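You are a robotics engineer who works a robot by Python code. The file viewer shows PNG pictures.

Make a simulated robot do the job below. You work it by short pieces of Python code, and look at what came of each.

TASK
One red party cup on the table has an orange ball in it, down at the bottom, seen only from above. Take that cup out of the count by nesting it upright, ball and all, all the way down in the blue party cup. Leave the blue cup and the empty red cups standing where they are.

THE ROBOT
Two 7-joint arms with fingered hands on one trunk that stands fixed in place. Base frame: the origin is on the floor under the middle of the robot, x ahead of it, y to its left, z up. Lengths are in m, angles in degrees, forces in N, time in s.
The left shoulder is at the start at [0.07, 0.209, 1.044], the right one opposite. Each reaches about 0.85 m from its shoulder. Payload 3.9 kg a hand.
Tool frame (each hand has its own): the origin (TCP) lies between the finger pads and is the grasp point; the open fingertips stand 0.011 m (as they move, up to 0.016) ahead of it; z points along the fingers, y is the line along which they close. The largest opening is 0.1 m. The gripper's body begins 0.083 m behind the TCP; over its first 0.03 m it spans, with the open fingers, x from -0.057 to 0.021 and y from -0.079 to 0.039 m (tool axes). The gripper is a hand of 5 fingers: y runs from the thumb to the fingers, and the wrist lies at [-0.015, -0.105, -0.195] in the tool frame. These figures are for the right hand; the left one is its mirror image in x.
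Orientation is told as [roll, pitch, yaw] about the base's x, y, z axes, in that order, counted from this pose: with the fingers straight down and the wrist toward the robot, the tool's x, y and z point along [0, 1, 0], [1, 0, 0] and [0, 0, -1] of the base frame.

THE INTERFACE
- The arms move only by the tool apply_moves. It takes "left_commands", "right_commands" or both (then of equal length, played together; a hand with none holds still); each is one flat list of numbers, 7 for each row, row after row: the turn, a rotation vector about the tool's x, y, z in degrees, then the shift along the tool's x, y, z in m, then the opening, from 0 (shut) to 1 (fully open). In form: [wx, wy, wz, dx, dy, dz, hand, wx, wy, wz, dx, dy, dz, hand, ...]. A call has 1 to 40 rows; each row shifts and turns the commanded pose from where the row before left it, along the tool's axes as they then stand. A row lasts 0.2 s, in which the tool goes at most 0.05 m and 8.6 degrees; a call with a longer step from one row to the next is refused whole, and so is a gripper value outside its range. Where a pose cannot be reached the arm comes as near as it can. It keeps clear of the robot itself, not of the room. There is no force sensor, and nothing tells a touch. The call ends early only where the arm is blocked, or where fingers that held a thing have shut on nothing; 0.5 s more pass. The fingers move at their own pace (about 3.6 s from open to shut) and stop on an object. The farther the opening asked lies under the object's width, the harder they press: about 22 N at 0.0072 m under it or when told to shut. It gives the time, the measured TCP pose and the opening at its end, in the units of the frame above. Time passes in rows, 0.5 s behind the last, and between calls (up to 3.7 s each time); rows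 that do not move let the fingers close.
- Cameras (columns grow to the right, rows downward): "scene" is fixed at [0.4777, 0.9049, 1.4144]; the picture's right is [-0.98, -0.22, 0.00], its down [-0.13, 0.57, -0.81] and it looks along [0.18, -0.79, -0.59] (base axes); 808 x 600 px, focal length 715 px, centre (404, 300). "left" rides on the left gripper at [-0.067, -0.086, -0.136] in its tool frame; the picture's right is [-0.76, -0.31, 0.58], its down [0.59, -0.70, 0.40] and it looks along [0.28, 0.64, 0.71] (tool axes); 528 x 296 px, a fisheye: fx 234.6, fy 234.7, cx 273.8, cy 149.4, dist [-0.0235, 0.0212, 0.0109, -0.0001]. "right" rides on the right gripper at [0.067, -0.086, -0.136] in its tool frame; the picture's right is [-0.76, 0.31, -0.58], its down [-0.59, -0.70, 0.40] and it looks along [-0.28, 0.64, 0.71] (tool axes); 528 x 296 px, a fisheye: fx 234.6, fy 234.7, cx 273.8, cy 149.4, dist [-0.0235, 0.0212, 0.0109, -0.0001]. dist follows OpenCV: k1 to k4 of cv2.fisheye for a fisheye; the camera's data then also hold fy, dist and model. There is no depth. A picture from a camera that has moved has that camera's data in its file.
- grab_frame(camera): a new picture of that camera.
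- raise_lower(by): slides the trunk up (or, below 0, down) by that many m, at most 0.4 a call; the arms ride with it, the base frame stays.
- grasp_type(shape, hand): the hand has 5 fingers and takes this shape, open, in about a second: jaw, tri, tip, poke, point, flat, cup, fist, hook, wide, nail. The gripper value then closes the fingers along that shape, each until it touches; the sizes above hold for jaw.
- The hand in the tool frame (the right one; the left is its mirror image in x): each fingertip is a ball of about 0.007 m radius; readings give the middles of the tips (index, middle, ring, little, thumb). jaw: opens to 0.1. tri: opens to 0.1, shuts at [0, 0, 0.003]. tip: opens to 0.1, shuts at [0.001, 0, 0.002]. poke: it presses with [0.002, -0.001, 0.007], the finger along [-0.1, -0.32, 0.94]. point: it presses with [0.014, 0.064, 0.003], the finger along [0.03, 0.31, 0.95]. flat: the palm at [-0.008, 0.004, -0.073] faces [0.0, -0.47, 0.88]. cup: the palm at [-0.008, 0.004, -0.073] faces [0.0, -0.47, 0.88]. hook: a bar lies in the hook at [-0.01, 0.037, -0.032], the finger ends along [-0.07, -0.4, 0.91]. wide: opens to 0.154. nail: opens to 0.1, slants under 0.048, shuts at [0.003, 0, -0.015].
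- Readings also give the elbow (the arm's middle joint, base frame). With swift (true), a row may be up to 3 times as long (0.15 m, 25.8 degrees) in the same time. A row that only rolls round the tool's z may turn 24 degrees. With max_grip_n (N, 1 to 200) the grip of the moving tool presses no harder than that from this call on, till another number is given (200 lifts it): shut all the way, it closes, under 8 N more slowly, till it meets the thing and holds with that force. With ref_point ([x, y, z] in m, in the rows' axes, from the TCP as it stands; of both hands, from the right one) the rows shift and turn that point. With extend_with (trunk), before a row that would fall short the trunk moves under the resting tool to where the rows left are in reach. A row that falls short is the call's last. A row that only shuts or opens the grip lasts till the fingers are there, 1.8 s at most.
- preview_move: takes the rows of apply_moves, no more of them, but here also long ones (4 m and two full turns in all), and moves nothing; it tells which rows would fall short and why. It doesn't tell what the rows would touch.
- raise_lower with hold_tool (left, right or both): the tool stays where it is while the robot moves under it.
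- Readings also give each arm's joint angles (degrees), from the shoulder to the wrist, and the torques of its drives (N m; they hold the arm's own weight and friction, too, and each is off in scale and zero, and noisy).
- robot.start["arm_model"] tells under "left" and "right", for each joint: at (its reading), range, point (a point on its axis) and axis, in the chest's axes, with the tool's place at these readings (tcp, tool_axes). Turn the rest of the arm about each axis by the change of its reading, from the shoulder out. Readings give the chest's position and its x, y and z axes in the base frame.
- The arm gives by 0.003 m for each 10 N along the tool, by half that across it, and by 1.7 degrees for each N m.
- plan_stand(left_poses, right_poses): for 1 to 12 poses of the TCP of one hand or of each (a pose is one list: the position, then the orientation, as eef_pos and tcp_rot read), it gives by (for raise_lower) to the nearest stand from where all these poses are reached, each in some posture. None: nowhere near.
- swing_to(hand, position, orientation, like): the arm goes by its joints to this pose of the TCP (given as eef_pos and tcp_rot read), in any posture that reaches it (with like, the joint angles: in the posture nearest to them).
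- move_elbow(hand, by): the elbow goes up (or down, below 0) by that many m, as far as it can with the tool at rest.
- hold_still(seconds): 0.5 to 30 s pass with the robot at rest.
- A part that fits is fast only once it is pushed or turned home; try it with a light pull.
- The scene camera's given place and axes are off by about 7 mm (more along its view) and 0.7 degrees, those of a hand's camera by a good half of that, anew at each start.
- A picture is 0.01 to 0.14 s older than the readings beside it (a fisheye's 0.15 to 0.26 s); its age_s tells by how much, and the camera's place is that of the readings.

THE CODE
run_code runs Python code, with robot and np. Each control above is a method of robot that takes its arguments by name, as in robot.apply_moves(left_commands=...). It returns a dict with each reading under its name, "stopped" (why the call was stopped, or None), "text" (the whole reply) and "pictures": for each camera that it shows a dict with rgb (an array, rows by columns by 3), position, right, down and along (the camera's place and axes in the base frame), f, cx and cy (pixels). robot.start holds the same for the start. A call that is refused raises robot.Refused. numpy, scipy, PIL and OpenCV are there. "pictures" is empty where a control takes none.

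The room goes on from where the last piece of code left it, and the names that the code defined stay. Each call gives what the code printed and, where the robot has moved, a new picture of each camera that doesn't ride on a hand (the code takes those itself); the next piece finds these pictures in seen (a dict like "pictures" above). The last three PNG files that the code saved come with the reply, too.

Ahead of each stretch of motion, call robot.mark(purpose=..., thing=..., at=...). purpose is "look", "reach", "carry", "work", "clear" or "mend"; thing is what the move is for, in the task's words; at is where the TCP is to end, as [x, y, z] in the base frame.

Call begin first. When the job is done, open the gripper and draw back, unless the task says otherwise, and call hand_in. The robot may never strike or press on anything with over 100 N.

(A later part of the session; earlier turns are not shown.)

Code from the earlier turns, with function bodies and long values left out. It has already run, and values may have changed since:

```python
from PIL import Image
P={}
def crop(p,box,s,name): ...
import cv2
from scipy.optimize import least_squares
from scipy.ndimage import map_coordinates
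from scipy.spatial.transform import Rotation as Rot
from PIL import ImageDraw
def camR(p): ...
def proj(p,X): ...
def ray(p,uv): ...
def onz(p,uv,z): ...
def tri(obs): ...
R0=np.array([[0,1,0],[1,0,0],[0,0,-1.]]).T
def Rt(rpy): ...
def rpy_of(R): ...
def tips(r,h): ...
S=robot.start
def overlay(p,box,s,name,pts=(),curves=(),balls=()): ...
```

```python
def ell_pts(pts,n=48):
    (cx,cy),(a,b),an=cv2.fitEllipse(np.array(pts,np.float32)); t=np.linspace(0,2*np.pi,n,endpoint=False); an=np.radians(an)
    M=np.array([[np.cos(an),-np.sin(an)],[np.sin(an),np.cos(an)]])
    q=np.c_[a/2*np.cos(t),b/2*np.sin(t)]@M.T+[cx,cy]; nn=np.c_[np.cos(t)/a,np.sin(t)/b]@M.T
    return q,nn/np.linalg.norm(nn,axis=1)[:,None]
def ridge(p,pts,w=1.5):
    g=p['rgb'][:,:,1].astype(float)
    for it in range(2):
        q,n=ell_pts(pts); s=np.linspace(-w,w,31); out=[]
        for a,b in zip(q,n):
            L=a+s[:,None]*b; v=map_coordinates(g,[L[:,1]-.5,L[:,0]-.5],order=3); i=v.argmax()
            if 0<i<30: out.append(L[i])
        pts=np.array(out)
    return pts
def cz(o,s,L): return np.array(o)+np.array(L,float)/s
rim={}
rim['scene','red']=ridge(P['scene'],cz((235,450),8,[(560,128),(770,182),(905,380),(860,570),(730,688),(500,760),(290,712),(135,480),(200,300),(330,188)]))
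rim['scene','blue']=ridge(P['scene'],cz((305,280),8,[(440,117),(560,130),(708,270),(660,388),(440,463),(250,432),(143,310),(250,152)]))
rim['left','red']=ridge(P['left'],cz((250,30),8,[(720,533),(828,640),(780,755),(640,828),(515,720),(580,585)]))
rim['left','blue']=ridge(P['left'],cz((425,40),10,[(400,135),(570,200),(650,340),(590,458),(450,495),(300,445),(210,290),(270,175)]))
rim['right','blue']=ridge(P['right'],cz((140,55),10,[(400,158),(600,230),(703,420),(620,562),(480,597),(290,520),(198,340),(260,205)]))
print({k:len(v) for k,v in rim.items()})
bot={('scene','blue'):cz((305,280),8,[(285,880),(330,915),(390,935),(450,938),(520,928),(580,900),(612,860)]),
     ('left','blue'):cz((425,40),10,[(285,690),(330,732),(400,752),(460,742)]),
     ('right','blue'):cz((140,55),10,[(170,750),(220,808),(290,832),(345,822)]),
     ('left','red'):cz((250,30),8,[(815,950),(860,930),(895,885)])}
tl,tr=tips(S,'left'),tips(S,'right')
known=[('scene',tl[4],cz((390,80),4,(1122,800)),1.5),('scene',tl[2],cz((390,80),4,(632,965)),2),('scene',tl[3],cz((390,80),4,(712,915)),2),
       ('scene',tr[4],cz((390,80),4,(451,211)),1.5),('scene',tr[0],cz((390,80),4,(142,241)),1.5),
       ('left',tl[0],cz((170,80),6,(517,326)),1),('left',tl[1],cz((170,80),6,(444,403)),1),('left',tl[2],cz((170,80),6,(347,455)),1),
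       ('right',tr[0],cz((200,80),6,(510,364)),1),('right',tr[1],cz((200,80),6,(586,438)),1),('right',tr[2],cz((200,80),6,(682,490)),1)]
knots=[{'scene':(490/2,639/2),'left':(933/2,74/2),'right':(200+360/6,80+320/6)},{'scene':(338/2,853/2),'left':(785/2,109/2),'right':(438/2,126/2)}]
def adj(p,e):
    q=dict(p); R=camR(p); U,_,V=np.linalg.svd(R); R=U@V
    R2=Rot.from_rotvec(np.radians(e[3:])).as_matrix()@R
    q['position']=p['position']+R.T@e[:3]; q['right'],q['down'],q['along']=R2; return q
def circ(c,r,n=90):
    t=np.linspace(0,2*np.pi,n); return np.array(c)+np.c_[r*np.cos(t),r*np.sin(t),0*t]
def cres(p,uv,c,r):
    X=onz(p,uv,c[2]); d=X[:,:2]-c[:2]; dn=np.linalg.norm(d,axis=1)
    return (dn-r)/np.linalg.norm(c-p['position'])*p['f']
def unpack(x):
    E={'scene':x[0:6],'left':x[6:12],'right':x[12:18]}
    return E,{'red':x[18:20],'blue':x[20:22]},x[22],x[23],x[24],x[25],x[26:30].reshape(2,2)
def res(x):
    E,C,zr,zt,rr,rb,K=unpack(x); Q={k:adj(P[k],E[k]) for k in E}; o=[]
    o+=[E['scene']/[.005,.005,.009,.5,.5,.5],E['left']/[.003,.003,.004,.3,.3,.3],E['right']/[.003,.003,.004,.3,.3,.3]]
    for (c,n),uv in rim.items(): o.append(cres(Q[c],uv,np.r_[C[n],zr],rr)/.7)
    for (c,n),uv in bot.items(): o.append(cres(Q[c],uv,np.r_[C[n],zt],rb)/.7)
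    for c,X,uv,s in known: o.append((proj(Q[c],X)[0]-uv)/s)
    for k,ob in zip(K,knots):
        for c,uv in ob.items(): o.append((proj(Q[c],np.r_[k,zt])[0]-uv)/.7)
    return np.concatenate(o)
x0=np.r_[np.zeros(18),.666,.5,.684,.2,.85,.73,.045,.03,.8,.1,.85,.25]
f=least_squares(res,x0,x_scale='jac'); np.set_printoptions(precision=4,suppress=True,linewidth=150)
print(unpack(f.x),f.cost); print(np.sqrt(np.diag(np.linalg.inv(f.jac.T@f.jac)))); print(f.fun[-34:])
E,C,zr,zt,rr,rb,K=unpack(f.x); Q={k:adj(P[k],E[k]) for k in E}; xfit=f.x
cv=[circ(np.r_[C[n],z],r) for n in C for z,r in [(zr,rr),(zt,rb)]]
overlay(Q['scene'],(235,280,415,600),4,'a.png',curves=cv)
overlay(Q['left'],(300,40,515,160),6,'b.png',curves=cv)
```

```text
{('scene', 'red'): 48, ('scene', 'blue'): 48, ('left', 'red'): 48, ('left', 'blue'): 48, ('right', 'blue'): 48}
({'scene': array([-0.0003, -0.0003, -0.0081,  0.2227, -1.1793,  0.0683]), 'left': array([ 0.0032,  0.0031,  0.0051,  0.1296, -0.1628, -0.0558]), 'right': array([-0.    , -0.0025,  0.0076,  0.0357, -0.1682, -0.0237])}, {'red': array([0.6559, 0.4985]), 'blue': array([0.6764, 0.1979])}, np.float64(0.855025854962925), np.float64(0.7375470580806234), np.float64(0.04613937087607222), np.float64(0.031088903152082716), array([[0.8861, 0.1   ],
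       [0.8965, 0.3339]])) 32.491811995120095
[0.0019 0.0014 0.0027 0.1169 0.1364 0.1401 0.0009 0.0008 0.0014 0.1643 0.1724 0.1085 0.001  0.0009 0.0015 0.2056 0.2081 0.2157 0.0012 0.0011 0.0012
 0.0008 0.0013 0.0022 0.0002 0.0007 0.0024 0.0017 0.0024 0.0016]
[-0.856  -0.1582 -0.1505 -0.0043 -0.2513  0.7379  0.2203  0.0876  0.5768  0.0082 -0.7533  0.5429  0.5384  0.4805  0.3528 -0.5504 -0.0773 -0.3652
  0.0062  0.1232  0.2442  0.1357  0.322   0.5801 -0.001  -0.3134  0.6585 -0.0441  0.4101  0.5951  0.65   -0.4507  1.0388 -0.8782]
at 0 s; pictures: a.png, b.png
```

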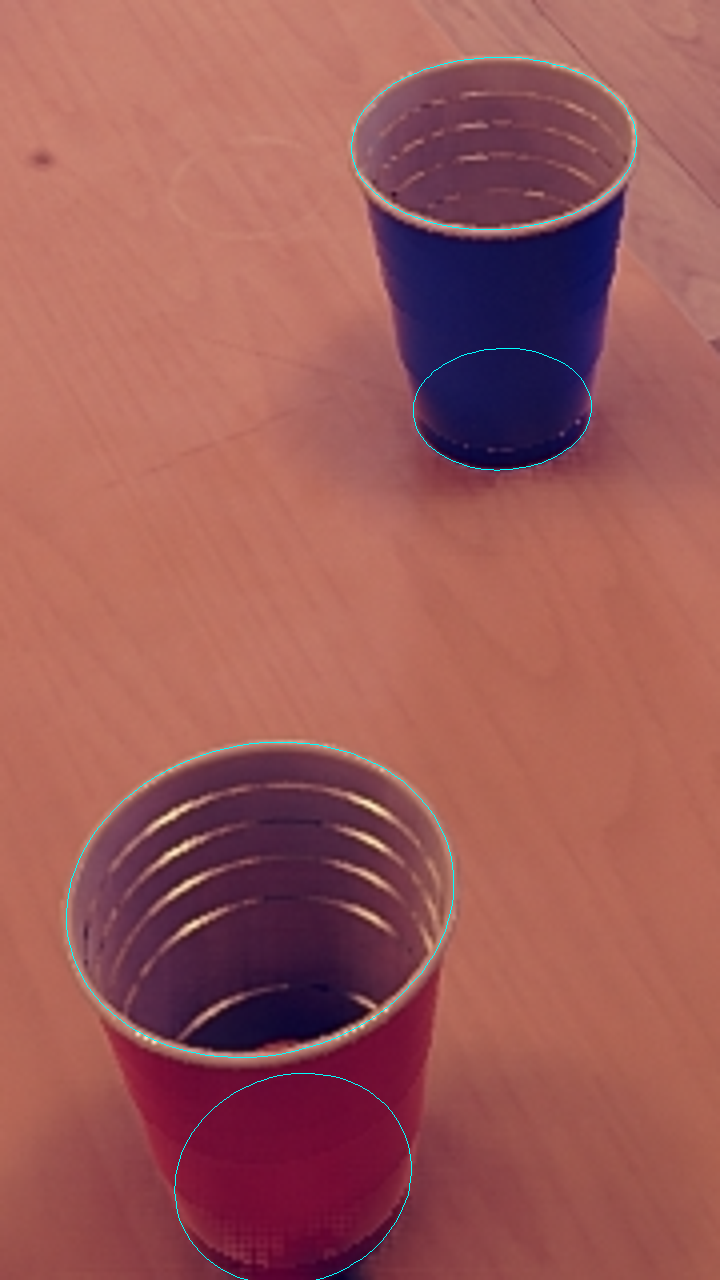

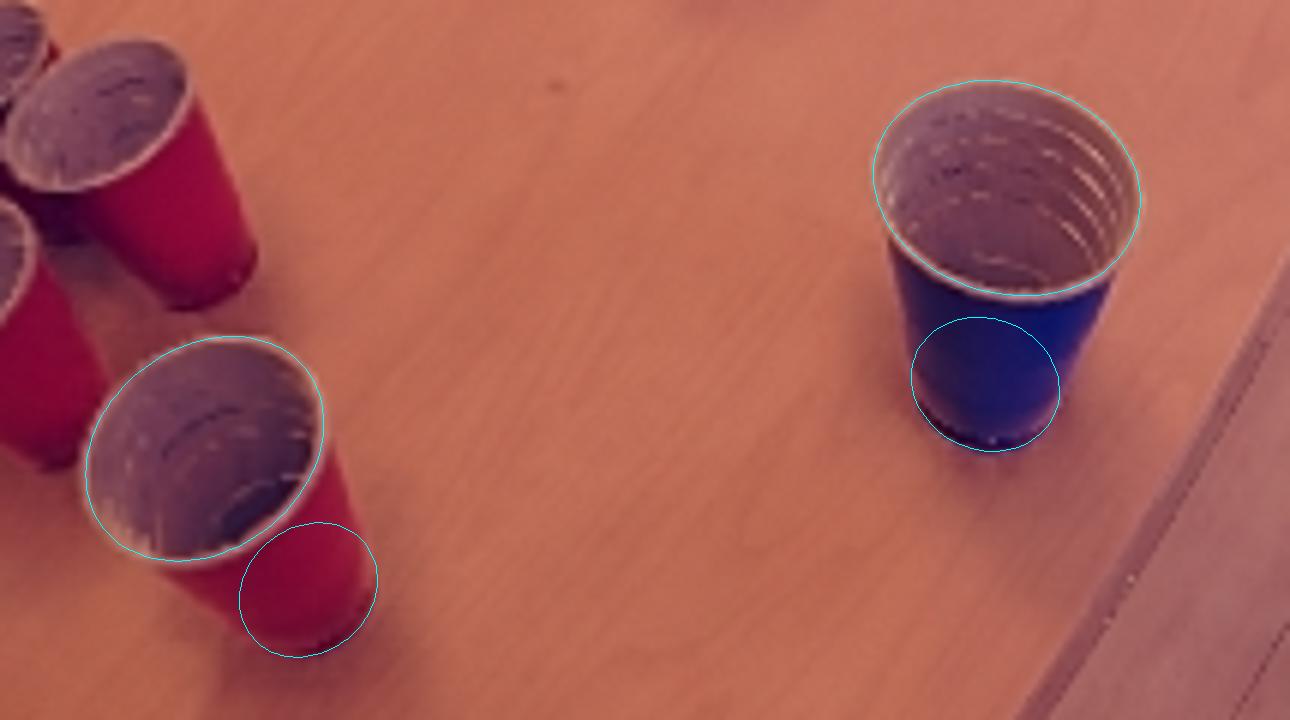

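```python
nb=onz(Q['left'],cz((250,30),8,[(530,232),(325,460),(358,170),(192,357)]),zr); print(nb,np.linalg.norm(nb[:,:2]-C['red'],axis=1))
print('front cup of far rack',onz(Q['scene'],[(99,285)],zr))
def rows_from(p0,Ra,poses):
    out=[];p=np.array(p0,float);R=Ra
    for q,Rn,h in poses:
        out+=list(np.degrees(Rot.from_matrix(R.T@Rn).as_rotvec()))+list(R.T@(np.array(q)-p))+[h]; p=np.array(q,float);R=Rn
    return [float(v) for v in out]
for y1,y2 in [(27.6,27.6),(20,10),(15,15)]:
    Ra,Rb=Rt([0,0,y1]),Rt([0,0,y2])
    poses=[(np.r_[C['red'],.93],Ra,1),(np.r_[C['red'],.85],Ra,1),(np.r_[C['red'],1.0],Ra,1),(np.r_[C['blue'],1.0],Rb,1),(np.r_[C['blue'],.855],Rb,1)]
    print(y1,y2,robot.preview_move(left_commands=rows_from(S['left_eef_pos'],Rt(S['left_tcp_rot']),poses))['text'])
```

```text
[[0.8473 0.5331 0.855 ]
 [0.7766 0.6111 0.855 ]
 [0.9198 0.6018 0.855 ]
 [0.8536 0.6713 0.855 ]] [0.1945 0.165  0.2834 0.2626]
front cup of far rack [[1.0387 0.21   0.855 ]]
27.6 27.6 every row is in reach
left fingertips at the last pose, as now bent (base frame): [[0.728, 0.218, 0.855], [0.722, 0.234, 0.851], [0.715, 0.249, 0.855], [0.704, 0.261, 0.876], [0.625, 0.171, 0.852]]
20 10 every row is in reach
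left fingertips at the last pose, as now bent (base frame): [[0.732, 0.201, 0.855], [0.731, 0.218, 0.851], [0.729, 0.235, 0.855], [0.722, 0.249, 0.876], [0.619, 0.187, 0.852]]
15 15 every row is in reach
left fingertips at the last pose, as now bent (base frame): [[0.731, 0.206, 0.855], [0.728, 0.223, 0.851], [0.725, 0.24, 0.855], [0.717, 0.253, 0.876], [0.62, 0.182, 0.852]]
at 0 s; pictures: scene
```

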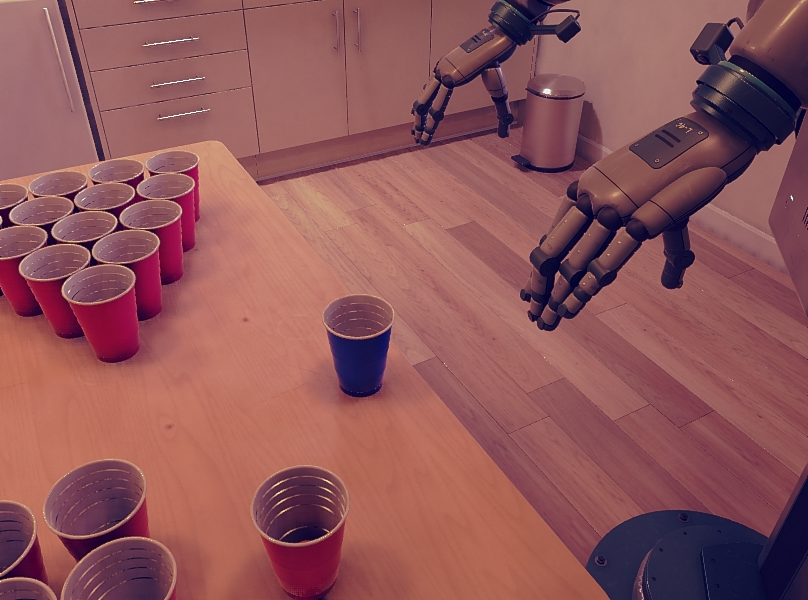

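```python
from scipy.spatial.transform import Slerp
def ease(n): 
    t=np.arange(1,n+1)/n; return t*t*(3-2*t)
def bez(ctrl,n):
    from math import comb
    ctrl=np.array(ctrl,float); m=len(ctrl)-1; t=np.linspace(0,1,400)[:,None]
    B=sum(comb(m,i)*t**i*(1-t)**(m-i)*ctrl[i] for i in range(m+1))
    s=np.r_[0,np.cumsum(np.linalg.norm(np.diff(B,axis=0),axis=1))]; s/=s[-1]
    return np.array([np.interp(ease(n),s,B[:,k]) for k in range(3)]).T
def turns(Ra,Rb,n): return Slerp([0,1],Rot.from_matrix([Ra,Rb]))(ease(n)).as_matrix()
Rg=Rt([0,0,15]); g=np.r_[C['red'],.851]-Rg@[.003,-.0005,0]
pre=np.r_[g[:2],.905]
robot.mark(purpose='reach',thing='red party cup with the orange ball',at=[float(v) for v in g])
r=robot.grasp_type(shape='wide',hand='left'); print(r['left_opening'],r['left_fingertips'])
p0=np.array(r['left_eef_pos']);Ra=Rt(r['left_tcp_rot']); n=12
path=bez([p0,np.r_[pre[:2],1.04],pre],n)
r=robot.apply_moves(left_commands=rows_from(p0,Ra,[(q,R,.8) for q,R in zip(path,turns(Ra,Rg,n))]))
print(r['text']); r1=r
L1=robot.grab_frame(camera='left')['pictures']['left']
overlay(adj(L1,E['left']),(0,0,528,296),3,'a.png',curves=cv)
```

```text
0.1518 [[-0.0063, 0.0806, -0.0192], [0.0117, 0.0815, -0.0143], [0.0279, 0.0806, -0.0164], [0.0463, 0.0727, -0.0383], [-0.0005, -0.0842, -0.0128]]
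t: 3.8
left_eef_pos: [0.6576, 0.4938, 0.9054]
left_tcp_rot: [0.1, 0.0, 14.8]
left_opening: 0.1229
left_shape: wide
left_fingertips: [[-0.006, 0.0669, -0.0068], [0.0117, 0.069, -0.0029], [0.0281, 0.0684, -0.0067], [0.0439, 0.0655, -0.0293], [0.0002, -0.071, -0.0028]]
left_joint angles: [116.7, 62.5, 58.9, 66.0, -70.6, -62.2, 35.6]
left_joint torques: [12.86, -8.14, 8.41, -2.71, -0.15, 0.56, 0.05]
left_elbow: [0.2153, 0.4528, 1.1018]
right_eef_pos: [0.5772, 0.0002, 1.0311]
right_tcp_rot: [0.0, 0.0, 27.7]
right_opening: 0.1
right_shape: jaw
right_fingertips: [[0.0063, 0.0545, -0.0004], [-0.0118, 0.0569, 0.0043], [-0.0282, 0.0572, 0.0002], [-0.0441, 0.0525, -0.0204], [-0.0002, -0.0582, 0.0037]]
right_joint angles: [162.1, -4.4, 19.7, 91.0, 15.5, -39.7, -1.5]
right_joint torques: [12.51, 3.11, -0.53, -7.48, 0.04, 0.41, -0.1]
right_elbow: [0.1833, -0.1772, 1.3091]
left joints allow a turn about the tool's z of: [50.0, -80.0]
trunk travel left (down, up): [-0.686, 0.154]
chest position: [-0.0, 0.0004, 1.0441]
chest axes: [[1.0, 0.0, 0.0001], [0.0, 1.0, 0.0], [-0.0001, 0.0, 1.0]]
at 4 s; pictures: scene, a.png
```

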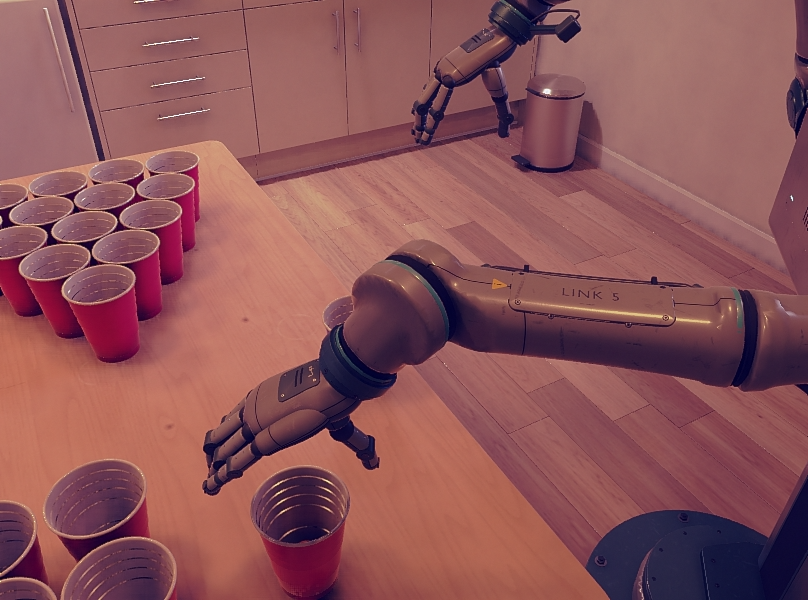

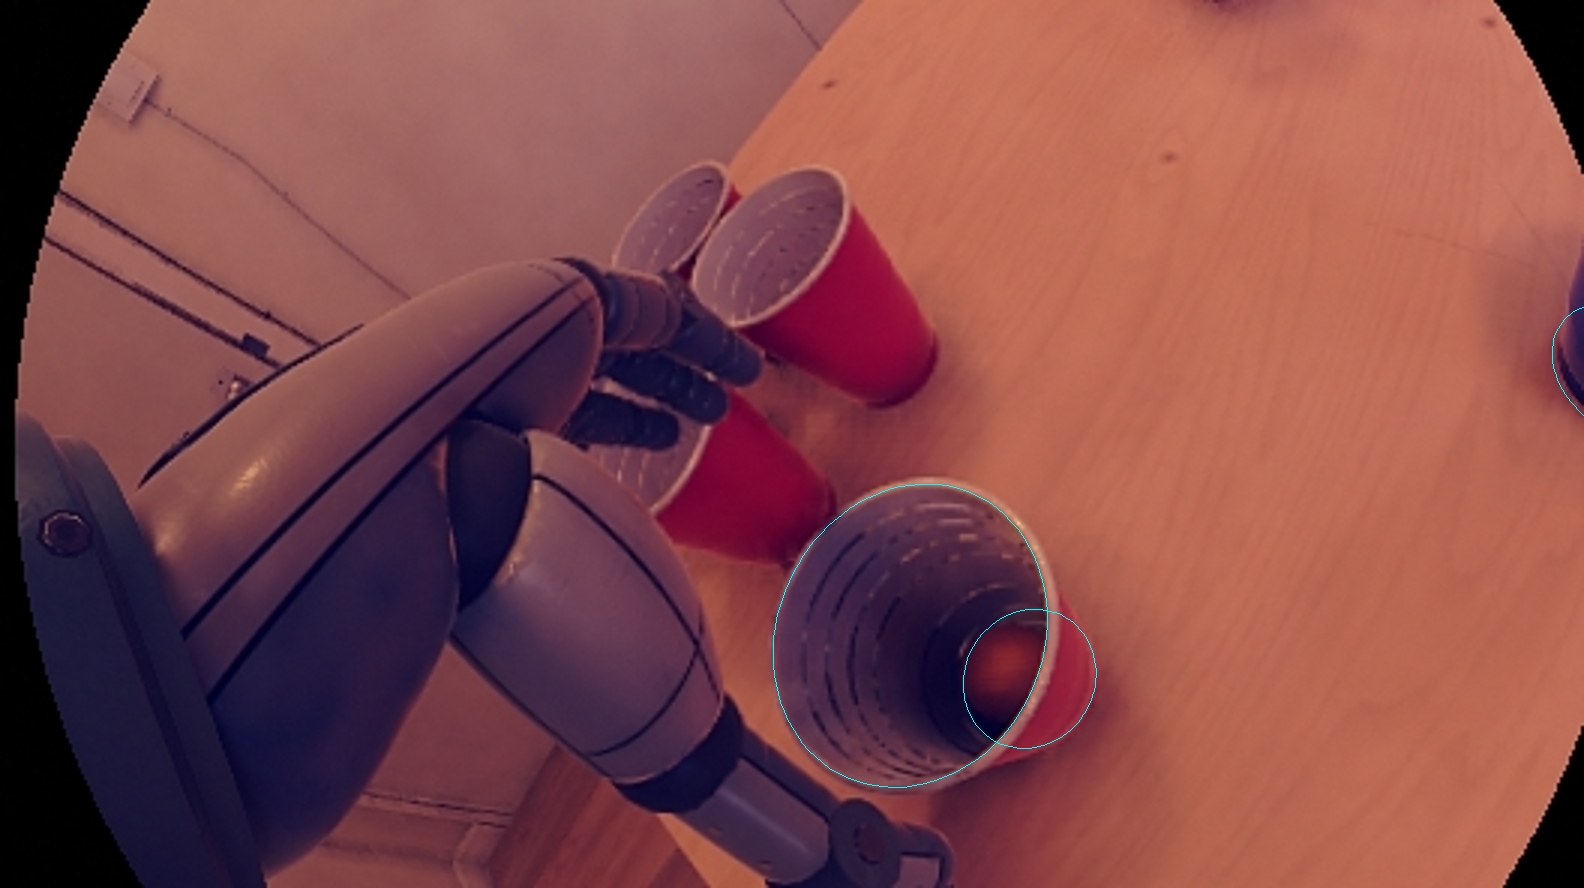

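```python
P['L1']=L1; S1=seen['scene']
rim['L1','red']=ridge(L1,np.array([(930,481),(1015,515),(1054,620),(1030,715),(965,775),(895,790),(810,755),(773,660),(790,580),(850,510)])/3,2)
knots[0]['L1']=(1489/3,22/3); knots[1]['L1']=(1169/3,157/3)
t1=tips(r1,'left')
overlay(adj(L1,E['left']),(180,80,380,296),6,'a.png',pts=rim['L1','red'],balls=[(X,.007) for X in t1])
overlay(adj(S1,E['scene']),(190,380,400,600),6,'b.png',balls=[(X,.007) for X in t1])
```

```text
at 4 s; pictures: a.png, b.png
```

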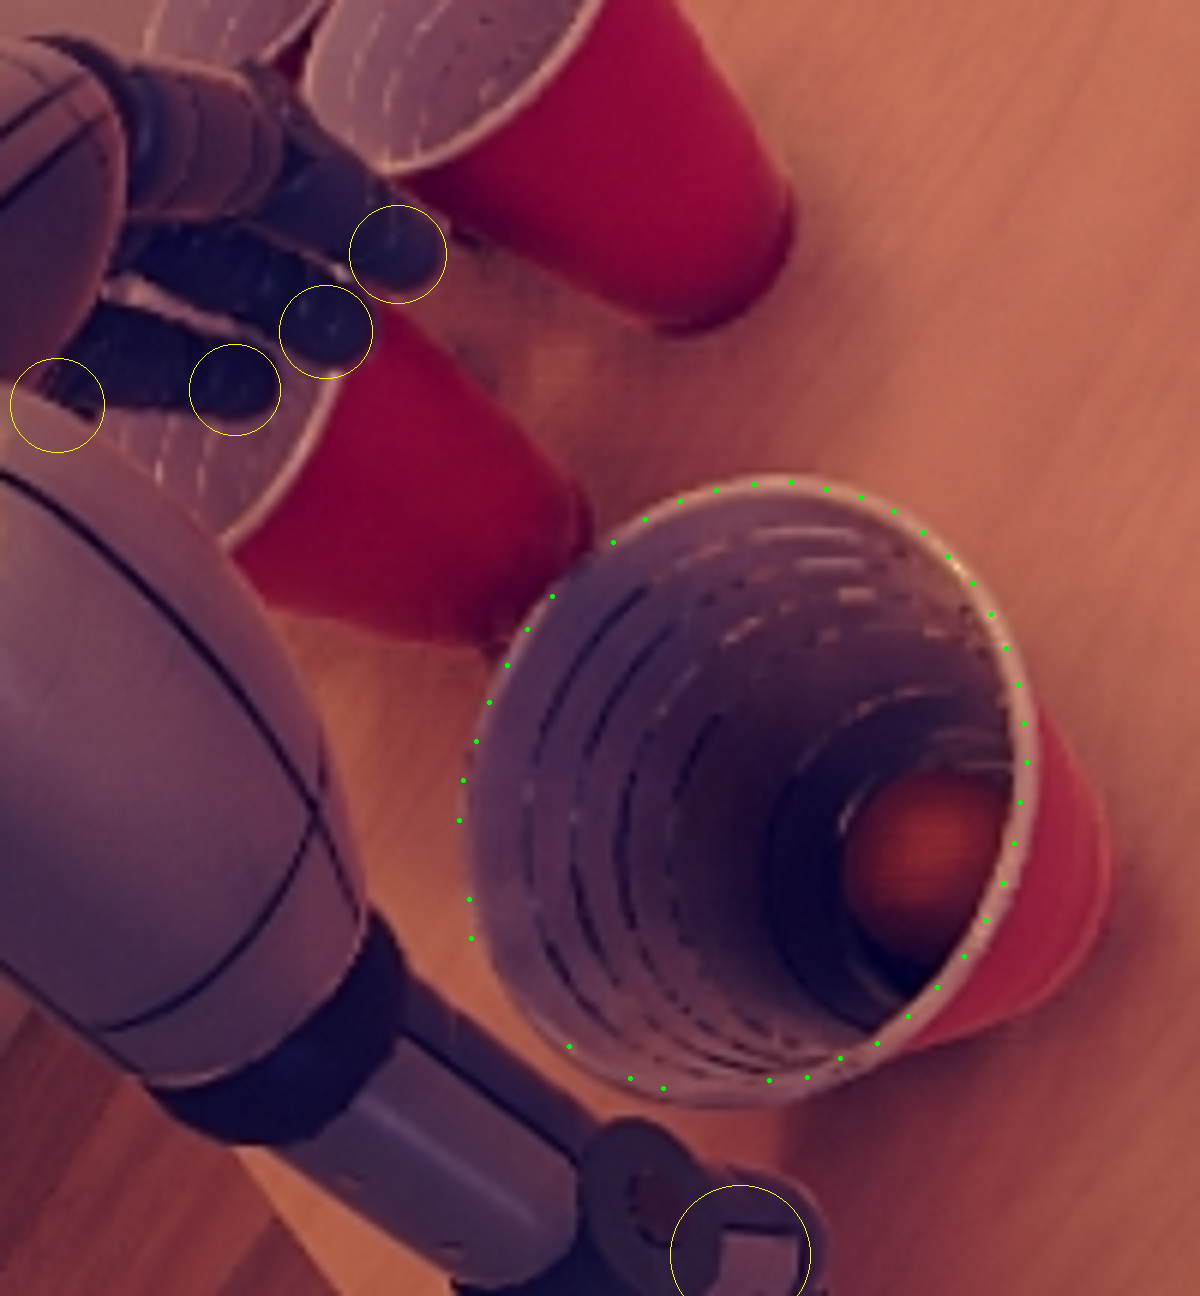

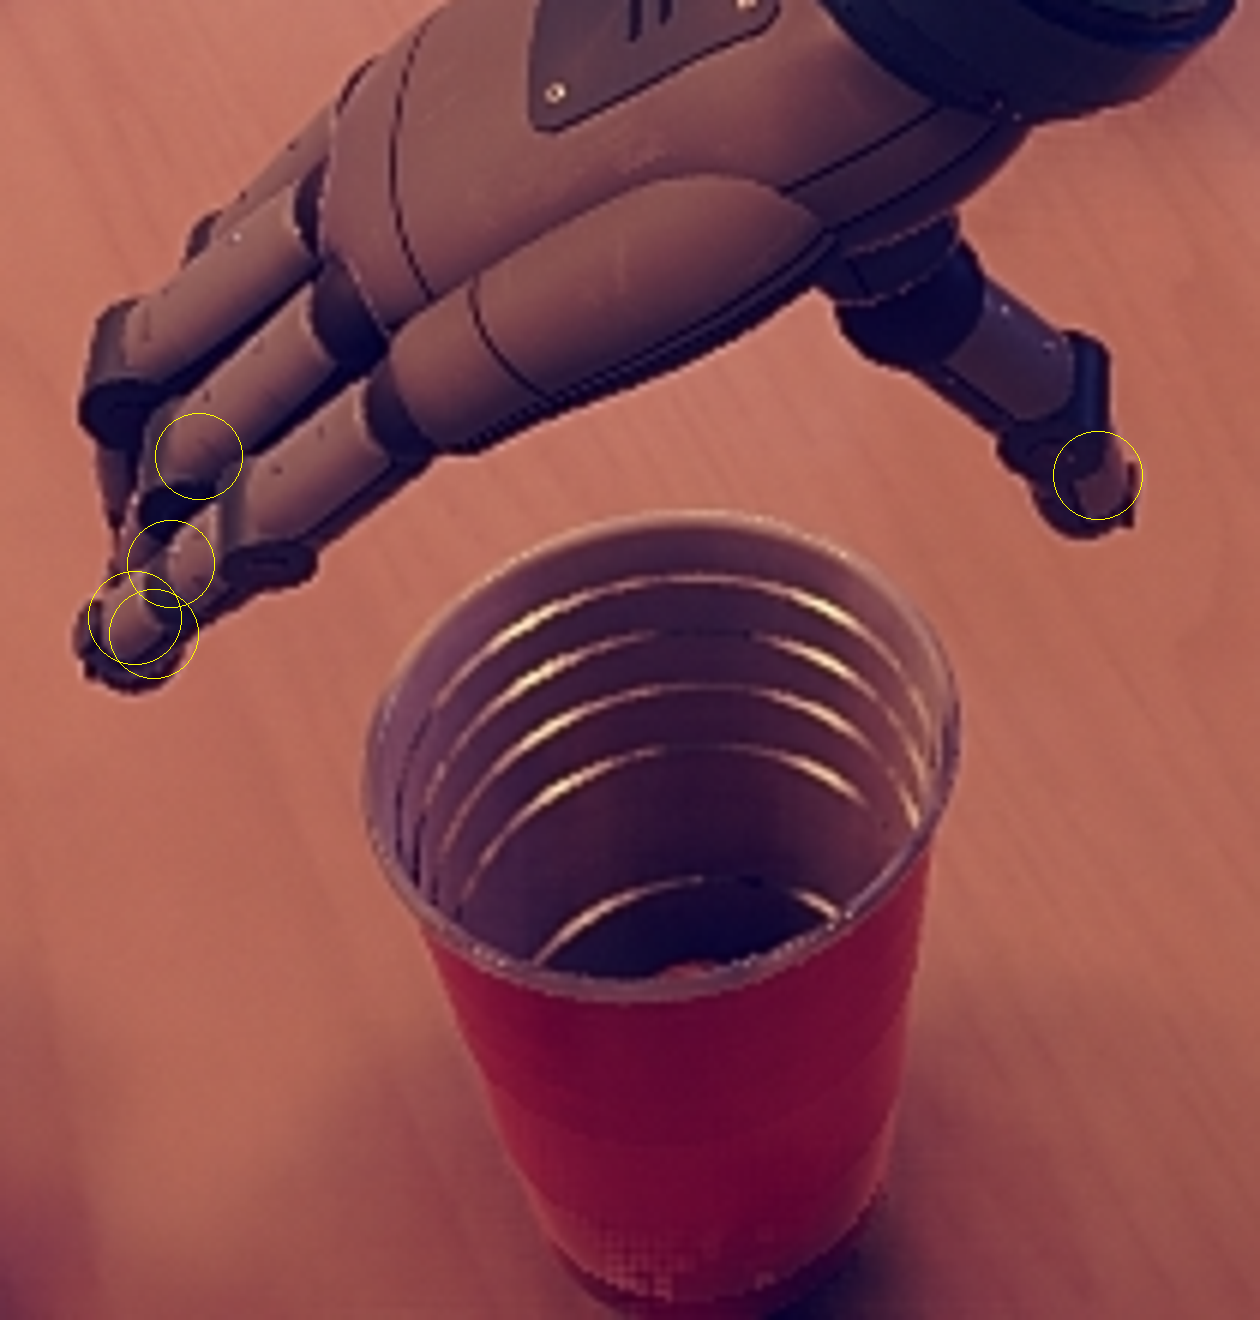

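```python
u=rim['L1','red']; u=u[(u[:,0]>180+640/6)&(u[:,1]<80+1050/6)]
rim['L1','red']=np.r_[u,cz((180,80),6,[(560,598),(497,703),(468,820),(482,938),(565,1052),(700,1098),(808,1080)])]
known+=[('scene',t1[4],cz((190,380),6,(1082,492)),1.2),('scene',t1[3],cz((190,380),6,(122,640)),1.5),
 ('L1',t1[0],cz((180,80),6,(398,244)),1),('L1',t1[1],cz((180,80),6,(327,322)),1),('L1',t1[2],cz((180,80),6,(234,379)),1)]
def ek(c): return c if c in('scene','left','right') else {'L':'left','R':'right','S':'scene'}[c[0]]
def res(x):
    E,C,zr,zt,rr,rb,K=unpack(x); Q={k:adj(P[k],E[ek(k)]) for k in P}; o=[]
    Q['L1']=adj(Q['L1'],x[30:36]); Q['left']=adj(Q['left'],x[36:42])
    o+=[E['scene']/[.005,.005,.009,.5,.5,.5],E['left']/[.003,.003,.004,.3,.3,.3],E['right']/[.003,.003,.004,.3,.3,.3],x[30:42]/([.0005]*3+[.1]*3+[.0005]*3+[.1]*3)]
    for (c,n),uv in rim.items(): o.append(cres(Q[c],uv,np.r_[C[n],zr],rr)/.7)
    for (c,n),uv in bot.items(): o.append(cres(Q[c],uv,np.r_[C[n],zt],rb)/.7)
    for c,X,uv,s in known: o.append((proj(Q[c],X)[0]-uv)/s)
    for k,ob in zip(K,knots):
        for c,uv in ob.items(): o.append((proj(Q[c],np.r_[k,zt])[0]-uv)/.7)
    return np.concatenate(o)
f=least_squares(res,np.r_[xfit,np.zeros(12)],x_scale='jac')
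print(unpack(f.x),f.x[30:],f.cost); print(np.sqrt(np.diag(np.linalg.inv(f.jac.T@f.jac)))[18:26])
E,C,zr,zt,rr,rb,K=unpack(f.x); Q={k:adj(P[k],E[ek(k)]) for k in P}
cv=[circ(np.r_[C[n],z],r) for n in C for z,r in [(zr,rr),(zt,rb)]]
print('cup in tool',Rt(r1['left_tcp_rot']).T@(np.r_[C['red'],zr]-r1['left_eef_pos']), 'commanded',pre)
overlay(Q['L1'],(180,80,380,296),5,'a.png',curves=cv)
```

```text
({'scene': array([ 0.0015, -0.    , -0.0038,  0.1276, -1.15  ,  0.0314]), 'left': array([ 0.0026,  0.0039,  0.0057,  0.0448, -0.2942, -0.0249]), 'right': array([ 0.    , -0.0024,  0.0069, -0.0342, -0.1124, -0.0602])}, {'red': array([0.6544, 0.4968]), 'blue': array([0.6749, 0.1977])}, np.float64(0.8569533280086001), np.float64(0.7404906722775729), np.float64(0.04590413771051517), np.float64(0.031058521572460536), array([[0.8836, 0.1002],
       [0.8937, 0.3329]])) [ 0.      0.0003  0.0001  0.0162  0.0052  0.0036  0.0001 -0.0002 -0.     -0.0112 -0.0379 -0.0064] 44.28243935493109
[0.0005 0.0005 0.0008 0.0006 0.0007 0.0013 0.0001 0.0007]
cup in tool [ 0.0036 -0.0024  0.0485] commanded [0.6572 0.4957 0.905 ]
at 4 s; pictures: a.png
```

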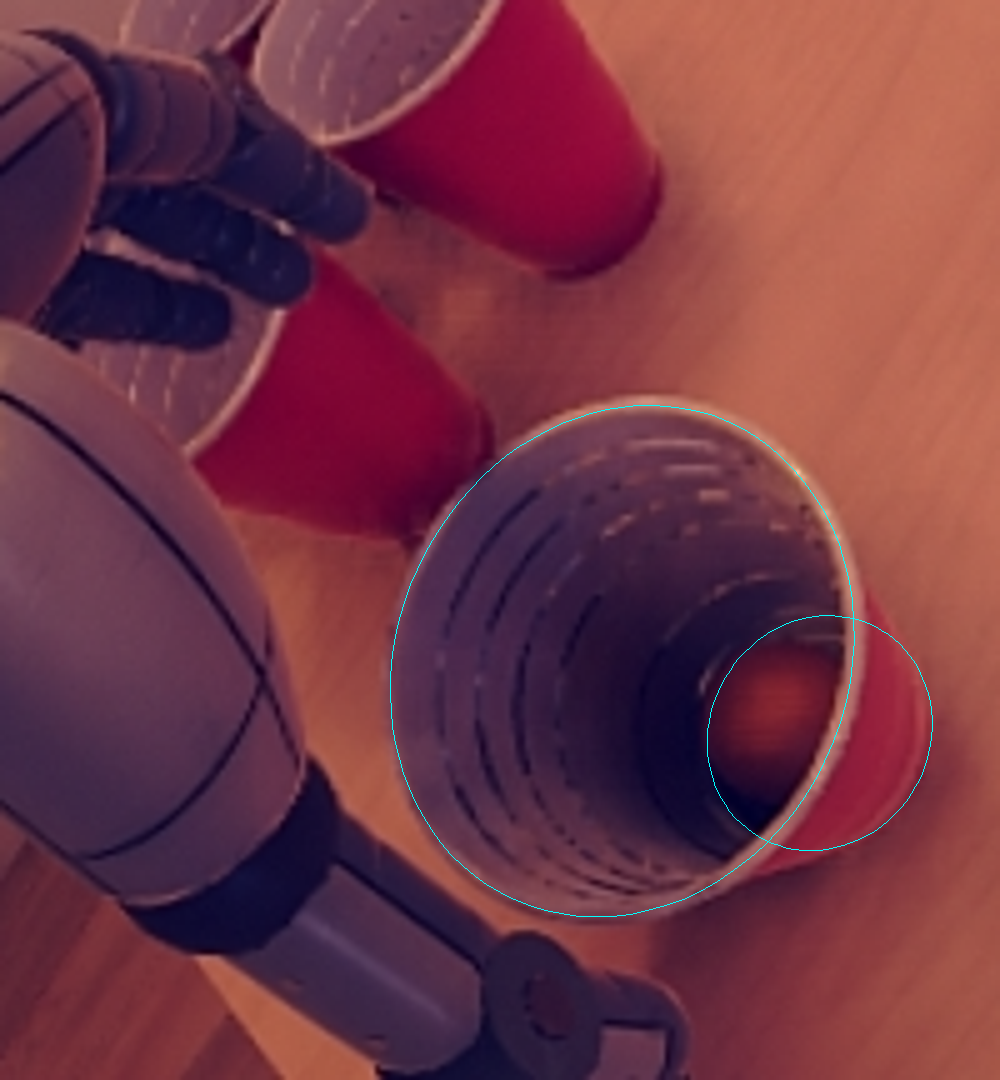

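```python
p0=np.array(r1['left_eef_pos']);Ra=Rt(r1['left_tcp_rot'])
g=np.r_[C['red'],.8515]-Rg@[.003,-.0005,0]
robot.mark(purpose='reach',thing='red party cup with the orange ball',at=[float(v) for v in g])
n=5
path=bez([p0,np.r_[g[:2],.89],g],n)
poses=[(q,R,h) for q,R,h in zip(path,turns(Ra,Rg,n),[.79,.77,.75,.73,.71])]+[(g,Rg,.52)]*3
r=robot.apply_moves(left_commands=rows_from(p0,Ra,poses),max_grip_n=4); r2=r
def show(r):
    print(r['stopped']); print('\n'.join(l for l in r['text'].split('\n') if not l.startswith(('right','chest','trunk'))))
show(r); print(g)
L2=robot.grab_frame(camera='left')['pictures']['left']; S2=robot.grab_frame(camera='scene')['pictures']['scene']
overlay(adj(L2,E['left']),(160,60,400,296),5,'a.png',curves=cv,balls=[(X,.007) for X in tips(r,'left')])
overlay(adj(S2,E['scene']),(190,380,400,600),5,'b.png',curves=cv[:1],balls=[(X,.007) for X in tips(r,'left')])
```

```text
None
t: 6.5
left_eef_pos: [0.6548, 0.4954, 0.8514]
left_tcp_rot: [0.0, 0.0, 14.8]
left_opening: 0.0896
left_shape: wide
left_fingertips: [[-0.0066, 0.0494, 0.0025], [0.0111, 0.0469, 0.0038], [0.0273, 0.0443, 0.0012], [0.0425, 0.0432, -0.0161], [0.0003, -0.0553, 0.0028]]
left_joint angles: [111.3, 63.8, 58.6, 67.6, -74.6, -55.1, 35.5]
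left_joint torques: [12.63, -6.97, 8.41, -2.36, -0.13, 0.53, 0.0]
left_elbow: [0.2151, 0.4539, 1.0844]
left joints allow a turn about the tool's z of: [50.0, -90.0]
[0.6556 0.494  0.8515]
at 7 s; pictures: scene, a.png, b.png
```

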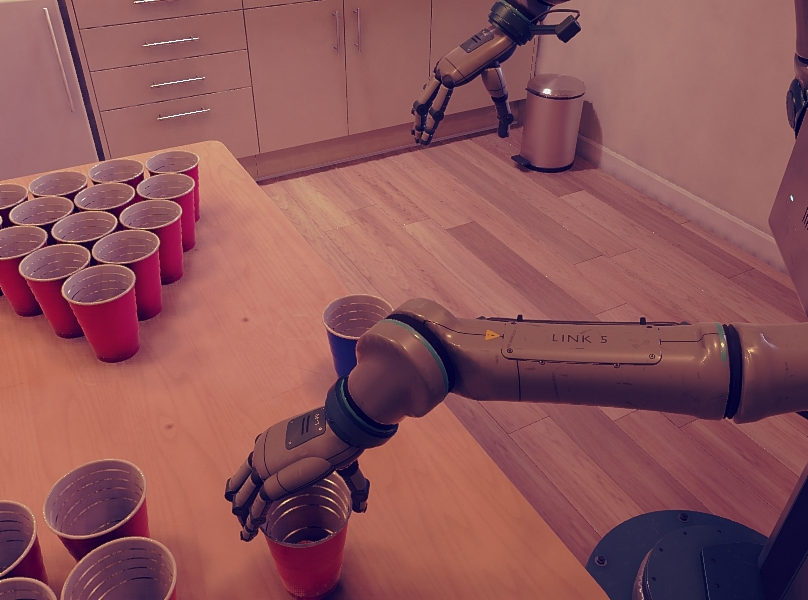

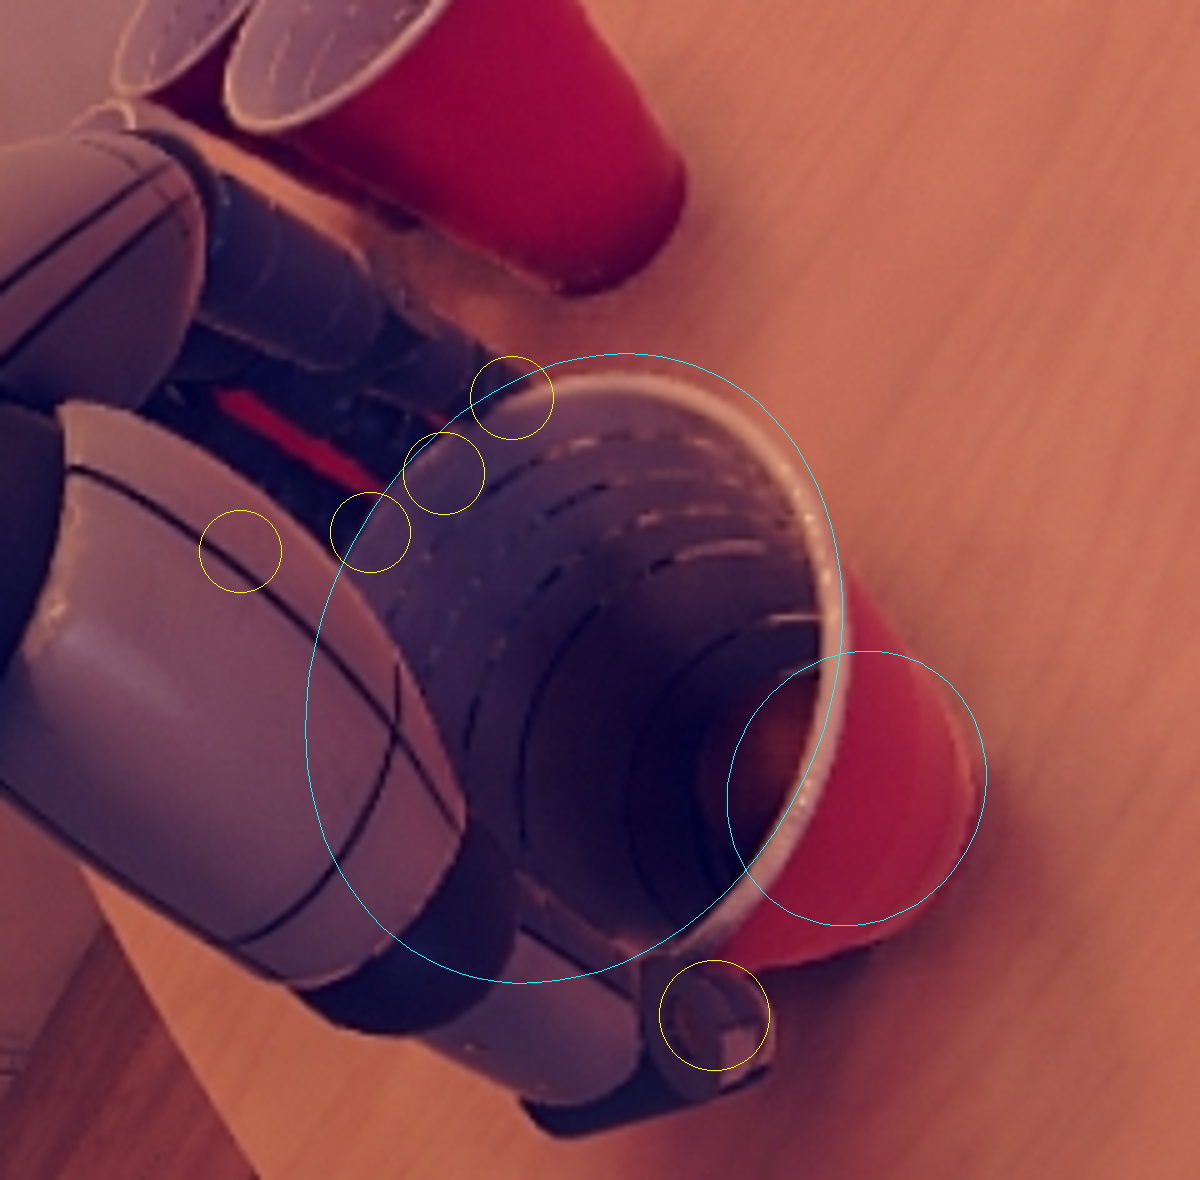

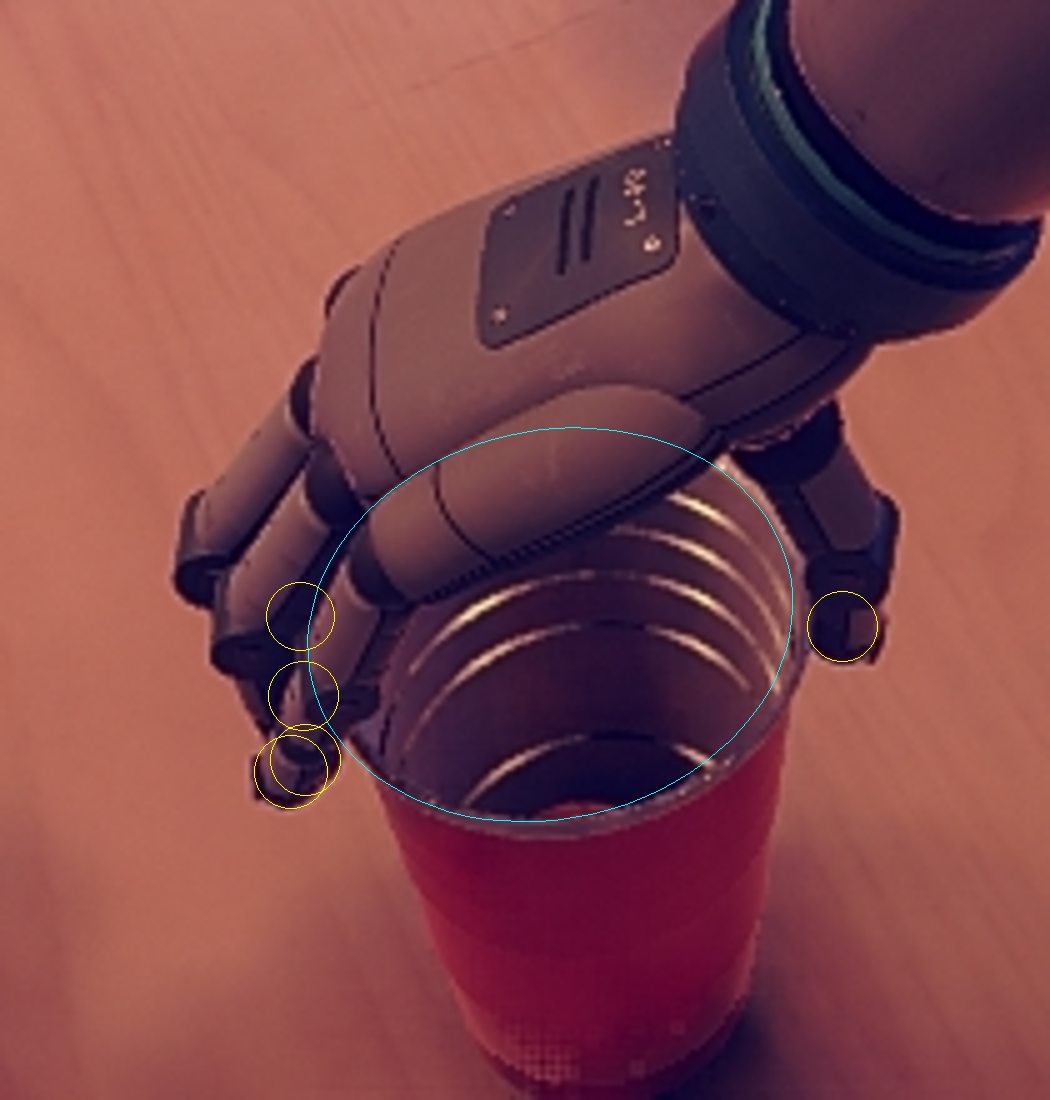

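```python
p0=np.array(r2['left_eef_pos']);Ra=Rt(r2['left_tcp_rot']); Rb=Rt([0,0,5])
off=np.array([.004,-.004,0]); a=np.r_[C['blue'],.995]-Rb@off
n=16
path=bez([p0,p0+[0,0,.17],a+[0,.03,.07],a],n)
print(np.c_[path,np.linalg.norm(path[:,:2]-C['blue'],axis=1),path[:,2]-.112-.859,np.linalg.norm(np.diff(np.r_[[p0],path],axis=0),axis=1)])
robot.mark(purpose='carry',thing='red party cup with the orange ball',at=[float(a[0]),float(a[1]),.862])
r=robot.apply_moves(left_commands=rows_from(p0,Ra,[(q,R,.52) for q,R in zip(path,turns(Ra,Rb,n))])); r3=r; show(r); print(a)
def snap():
    return [adj(robot.grab_frame(camera=c)['pictures'][c],E[c]) for c in ('scene','left','right')]
S3,L3,R3=snap()
overlay(L3,(160,60,400,296),5,'a.png',curves=cv[2:])
overlay(S3,(270,130,450,410),5,'b.png',curves=cv[2:])
overlay(R3,(60,0,300,200),5,'c.png',curves=cv[2:])
```

```text
[[ 0.6548  0.4953  0.8559  0.2983 -0.1151  0.0045]
 [ 0.6549  0.4944  0.8687  0.2974 -0.1023  0.0128]
 [ 0.6552  0.4908  0.8883  0.2938 -0.0827  0.0199]
 [ 0.656   0.4822  0.9126  0.2851 -0.0584  0.0258]
 [ 0.6574  0.4666  0.9388  0.2694 -0.0322  0.0305]
 [ 0.6594  0.4437  0.964   0.2465 -0.007   0.0341]
 [ 0.6619  0.4147  0.9859  0.2174  0.0149  0.0364]
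 [ 0.6648  0.3816  1.0034  0.1841  0.0324  0.0376]
 [ 0.6679  0.3463  1.0162  0.1487  0.0452  0.0376]
 [ 0.6708  0.3108  1.024   0.1131  0.053   0.0365]
 [ 0.6736  0.2769  1.027   0.0792  0.056   0.0341]
 [ 0.676   0.2465  1.0251  0.0488  0.0541  0.0305]
 [ 0.6778  0.2217  1.0186  0.0241  0.0476  0.0258]
 [ 0.6789  0.2045  1.0087  0.0079  0.0377  0.0198]
 [ 0.6792  0.1962  0.999   0.0046  0.028   0.0128]
 [ 0.6792  0.1941  0.995   0.0057  0.024   0.0045]]
None
t: 10.1
left_eef_pos: [0.6828, 0.1937, 0.9955]
left_tcp_rot: [0.1, 0.0, 5.4]
left_opening: 0.0887
left_shape: wide
left_fingertips: [[-0.0054, 0.0487, 0.002], [0.0111, 0.0469, 0.0038], [0.0273, 0.0443, 0.0012], [0.0425, 0.0432, -0.0161], [0.0003, -0.0553, 0.0028]]
left_joint angles: [123.8, 37.4, 62.9, 77.0, -67.6, -74.6, 65.5]
left_joint torques: [14.7, -3.02, 8.39, -4.33, -0.5, 0.43, -0.02]
left_elbow: [0.2811, 0.364, 1.167]
left joints allow a turn about the tool's z of: [80.0, -80.0]
[0.6792 0.1941 0.995 ]
at 10 s; pictures: scene, a.png, b.png, c.png
```

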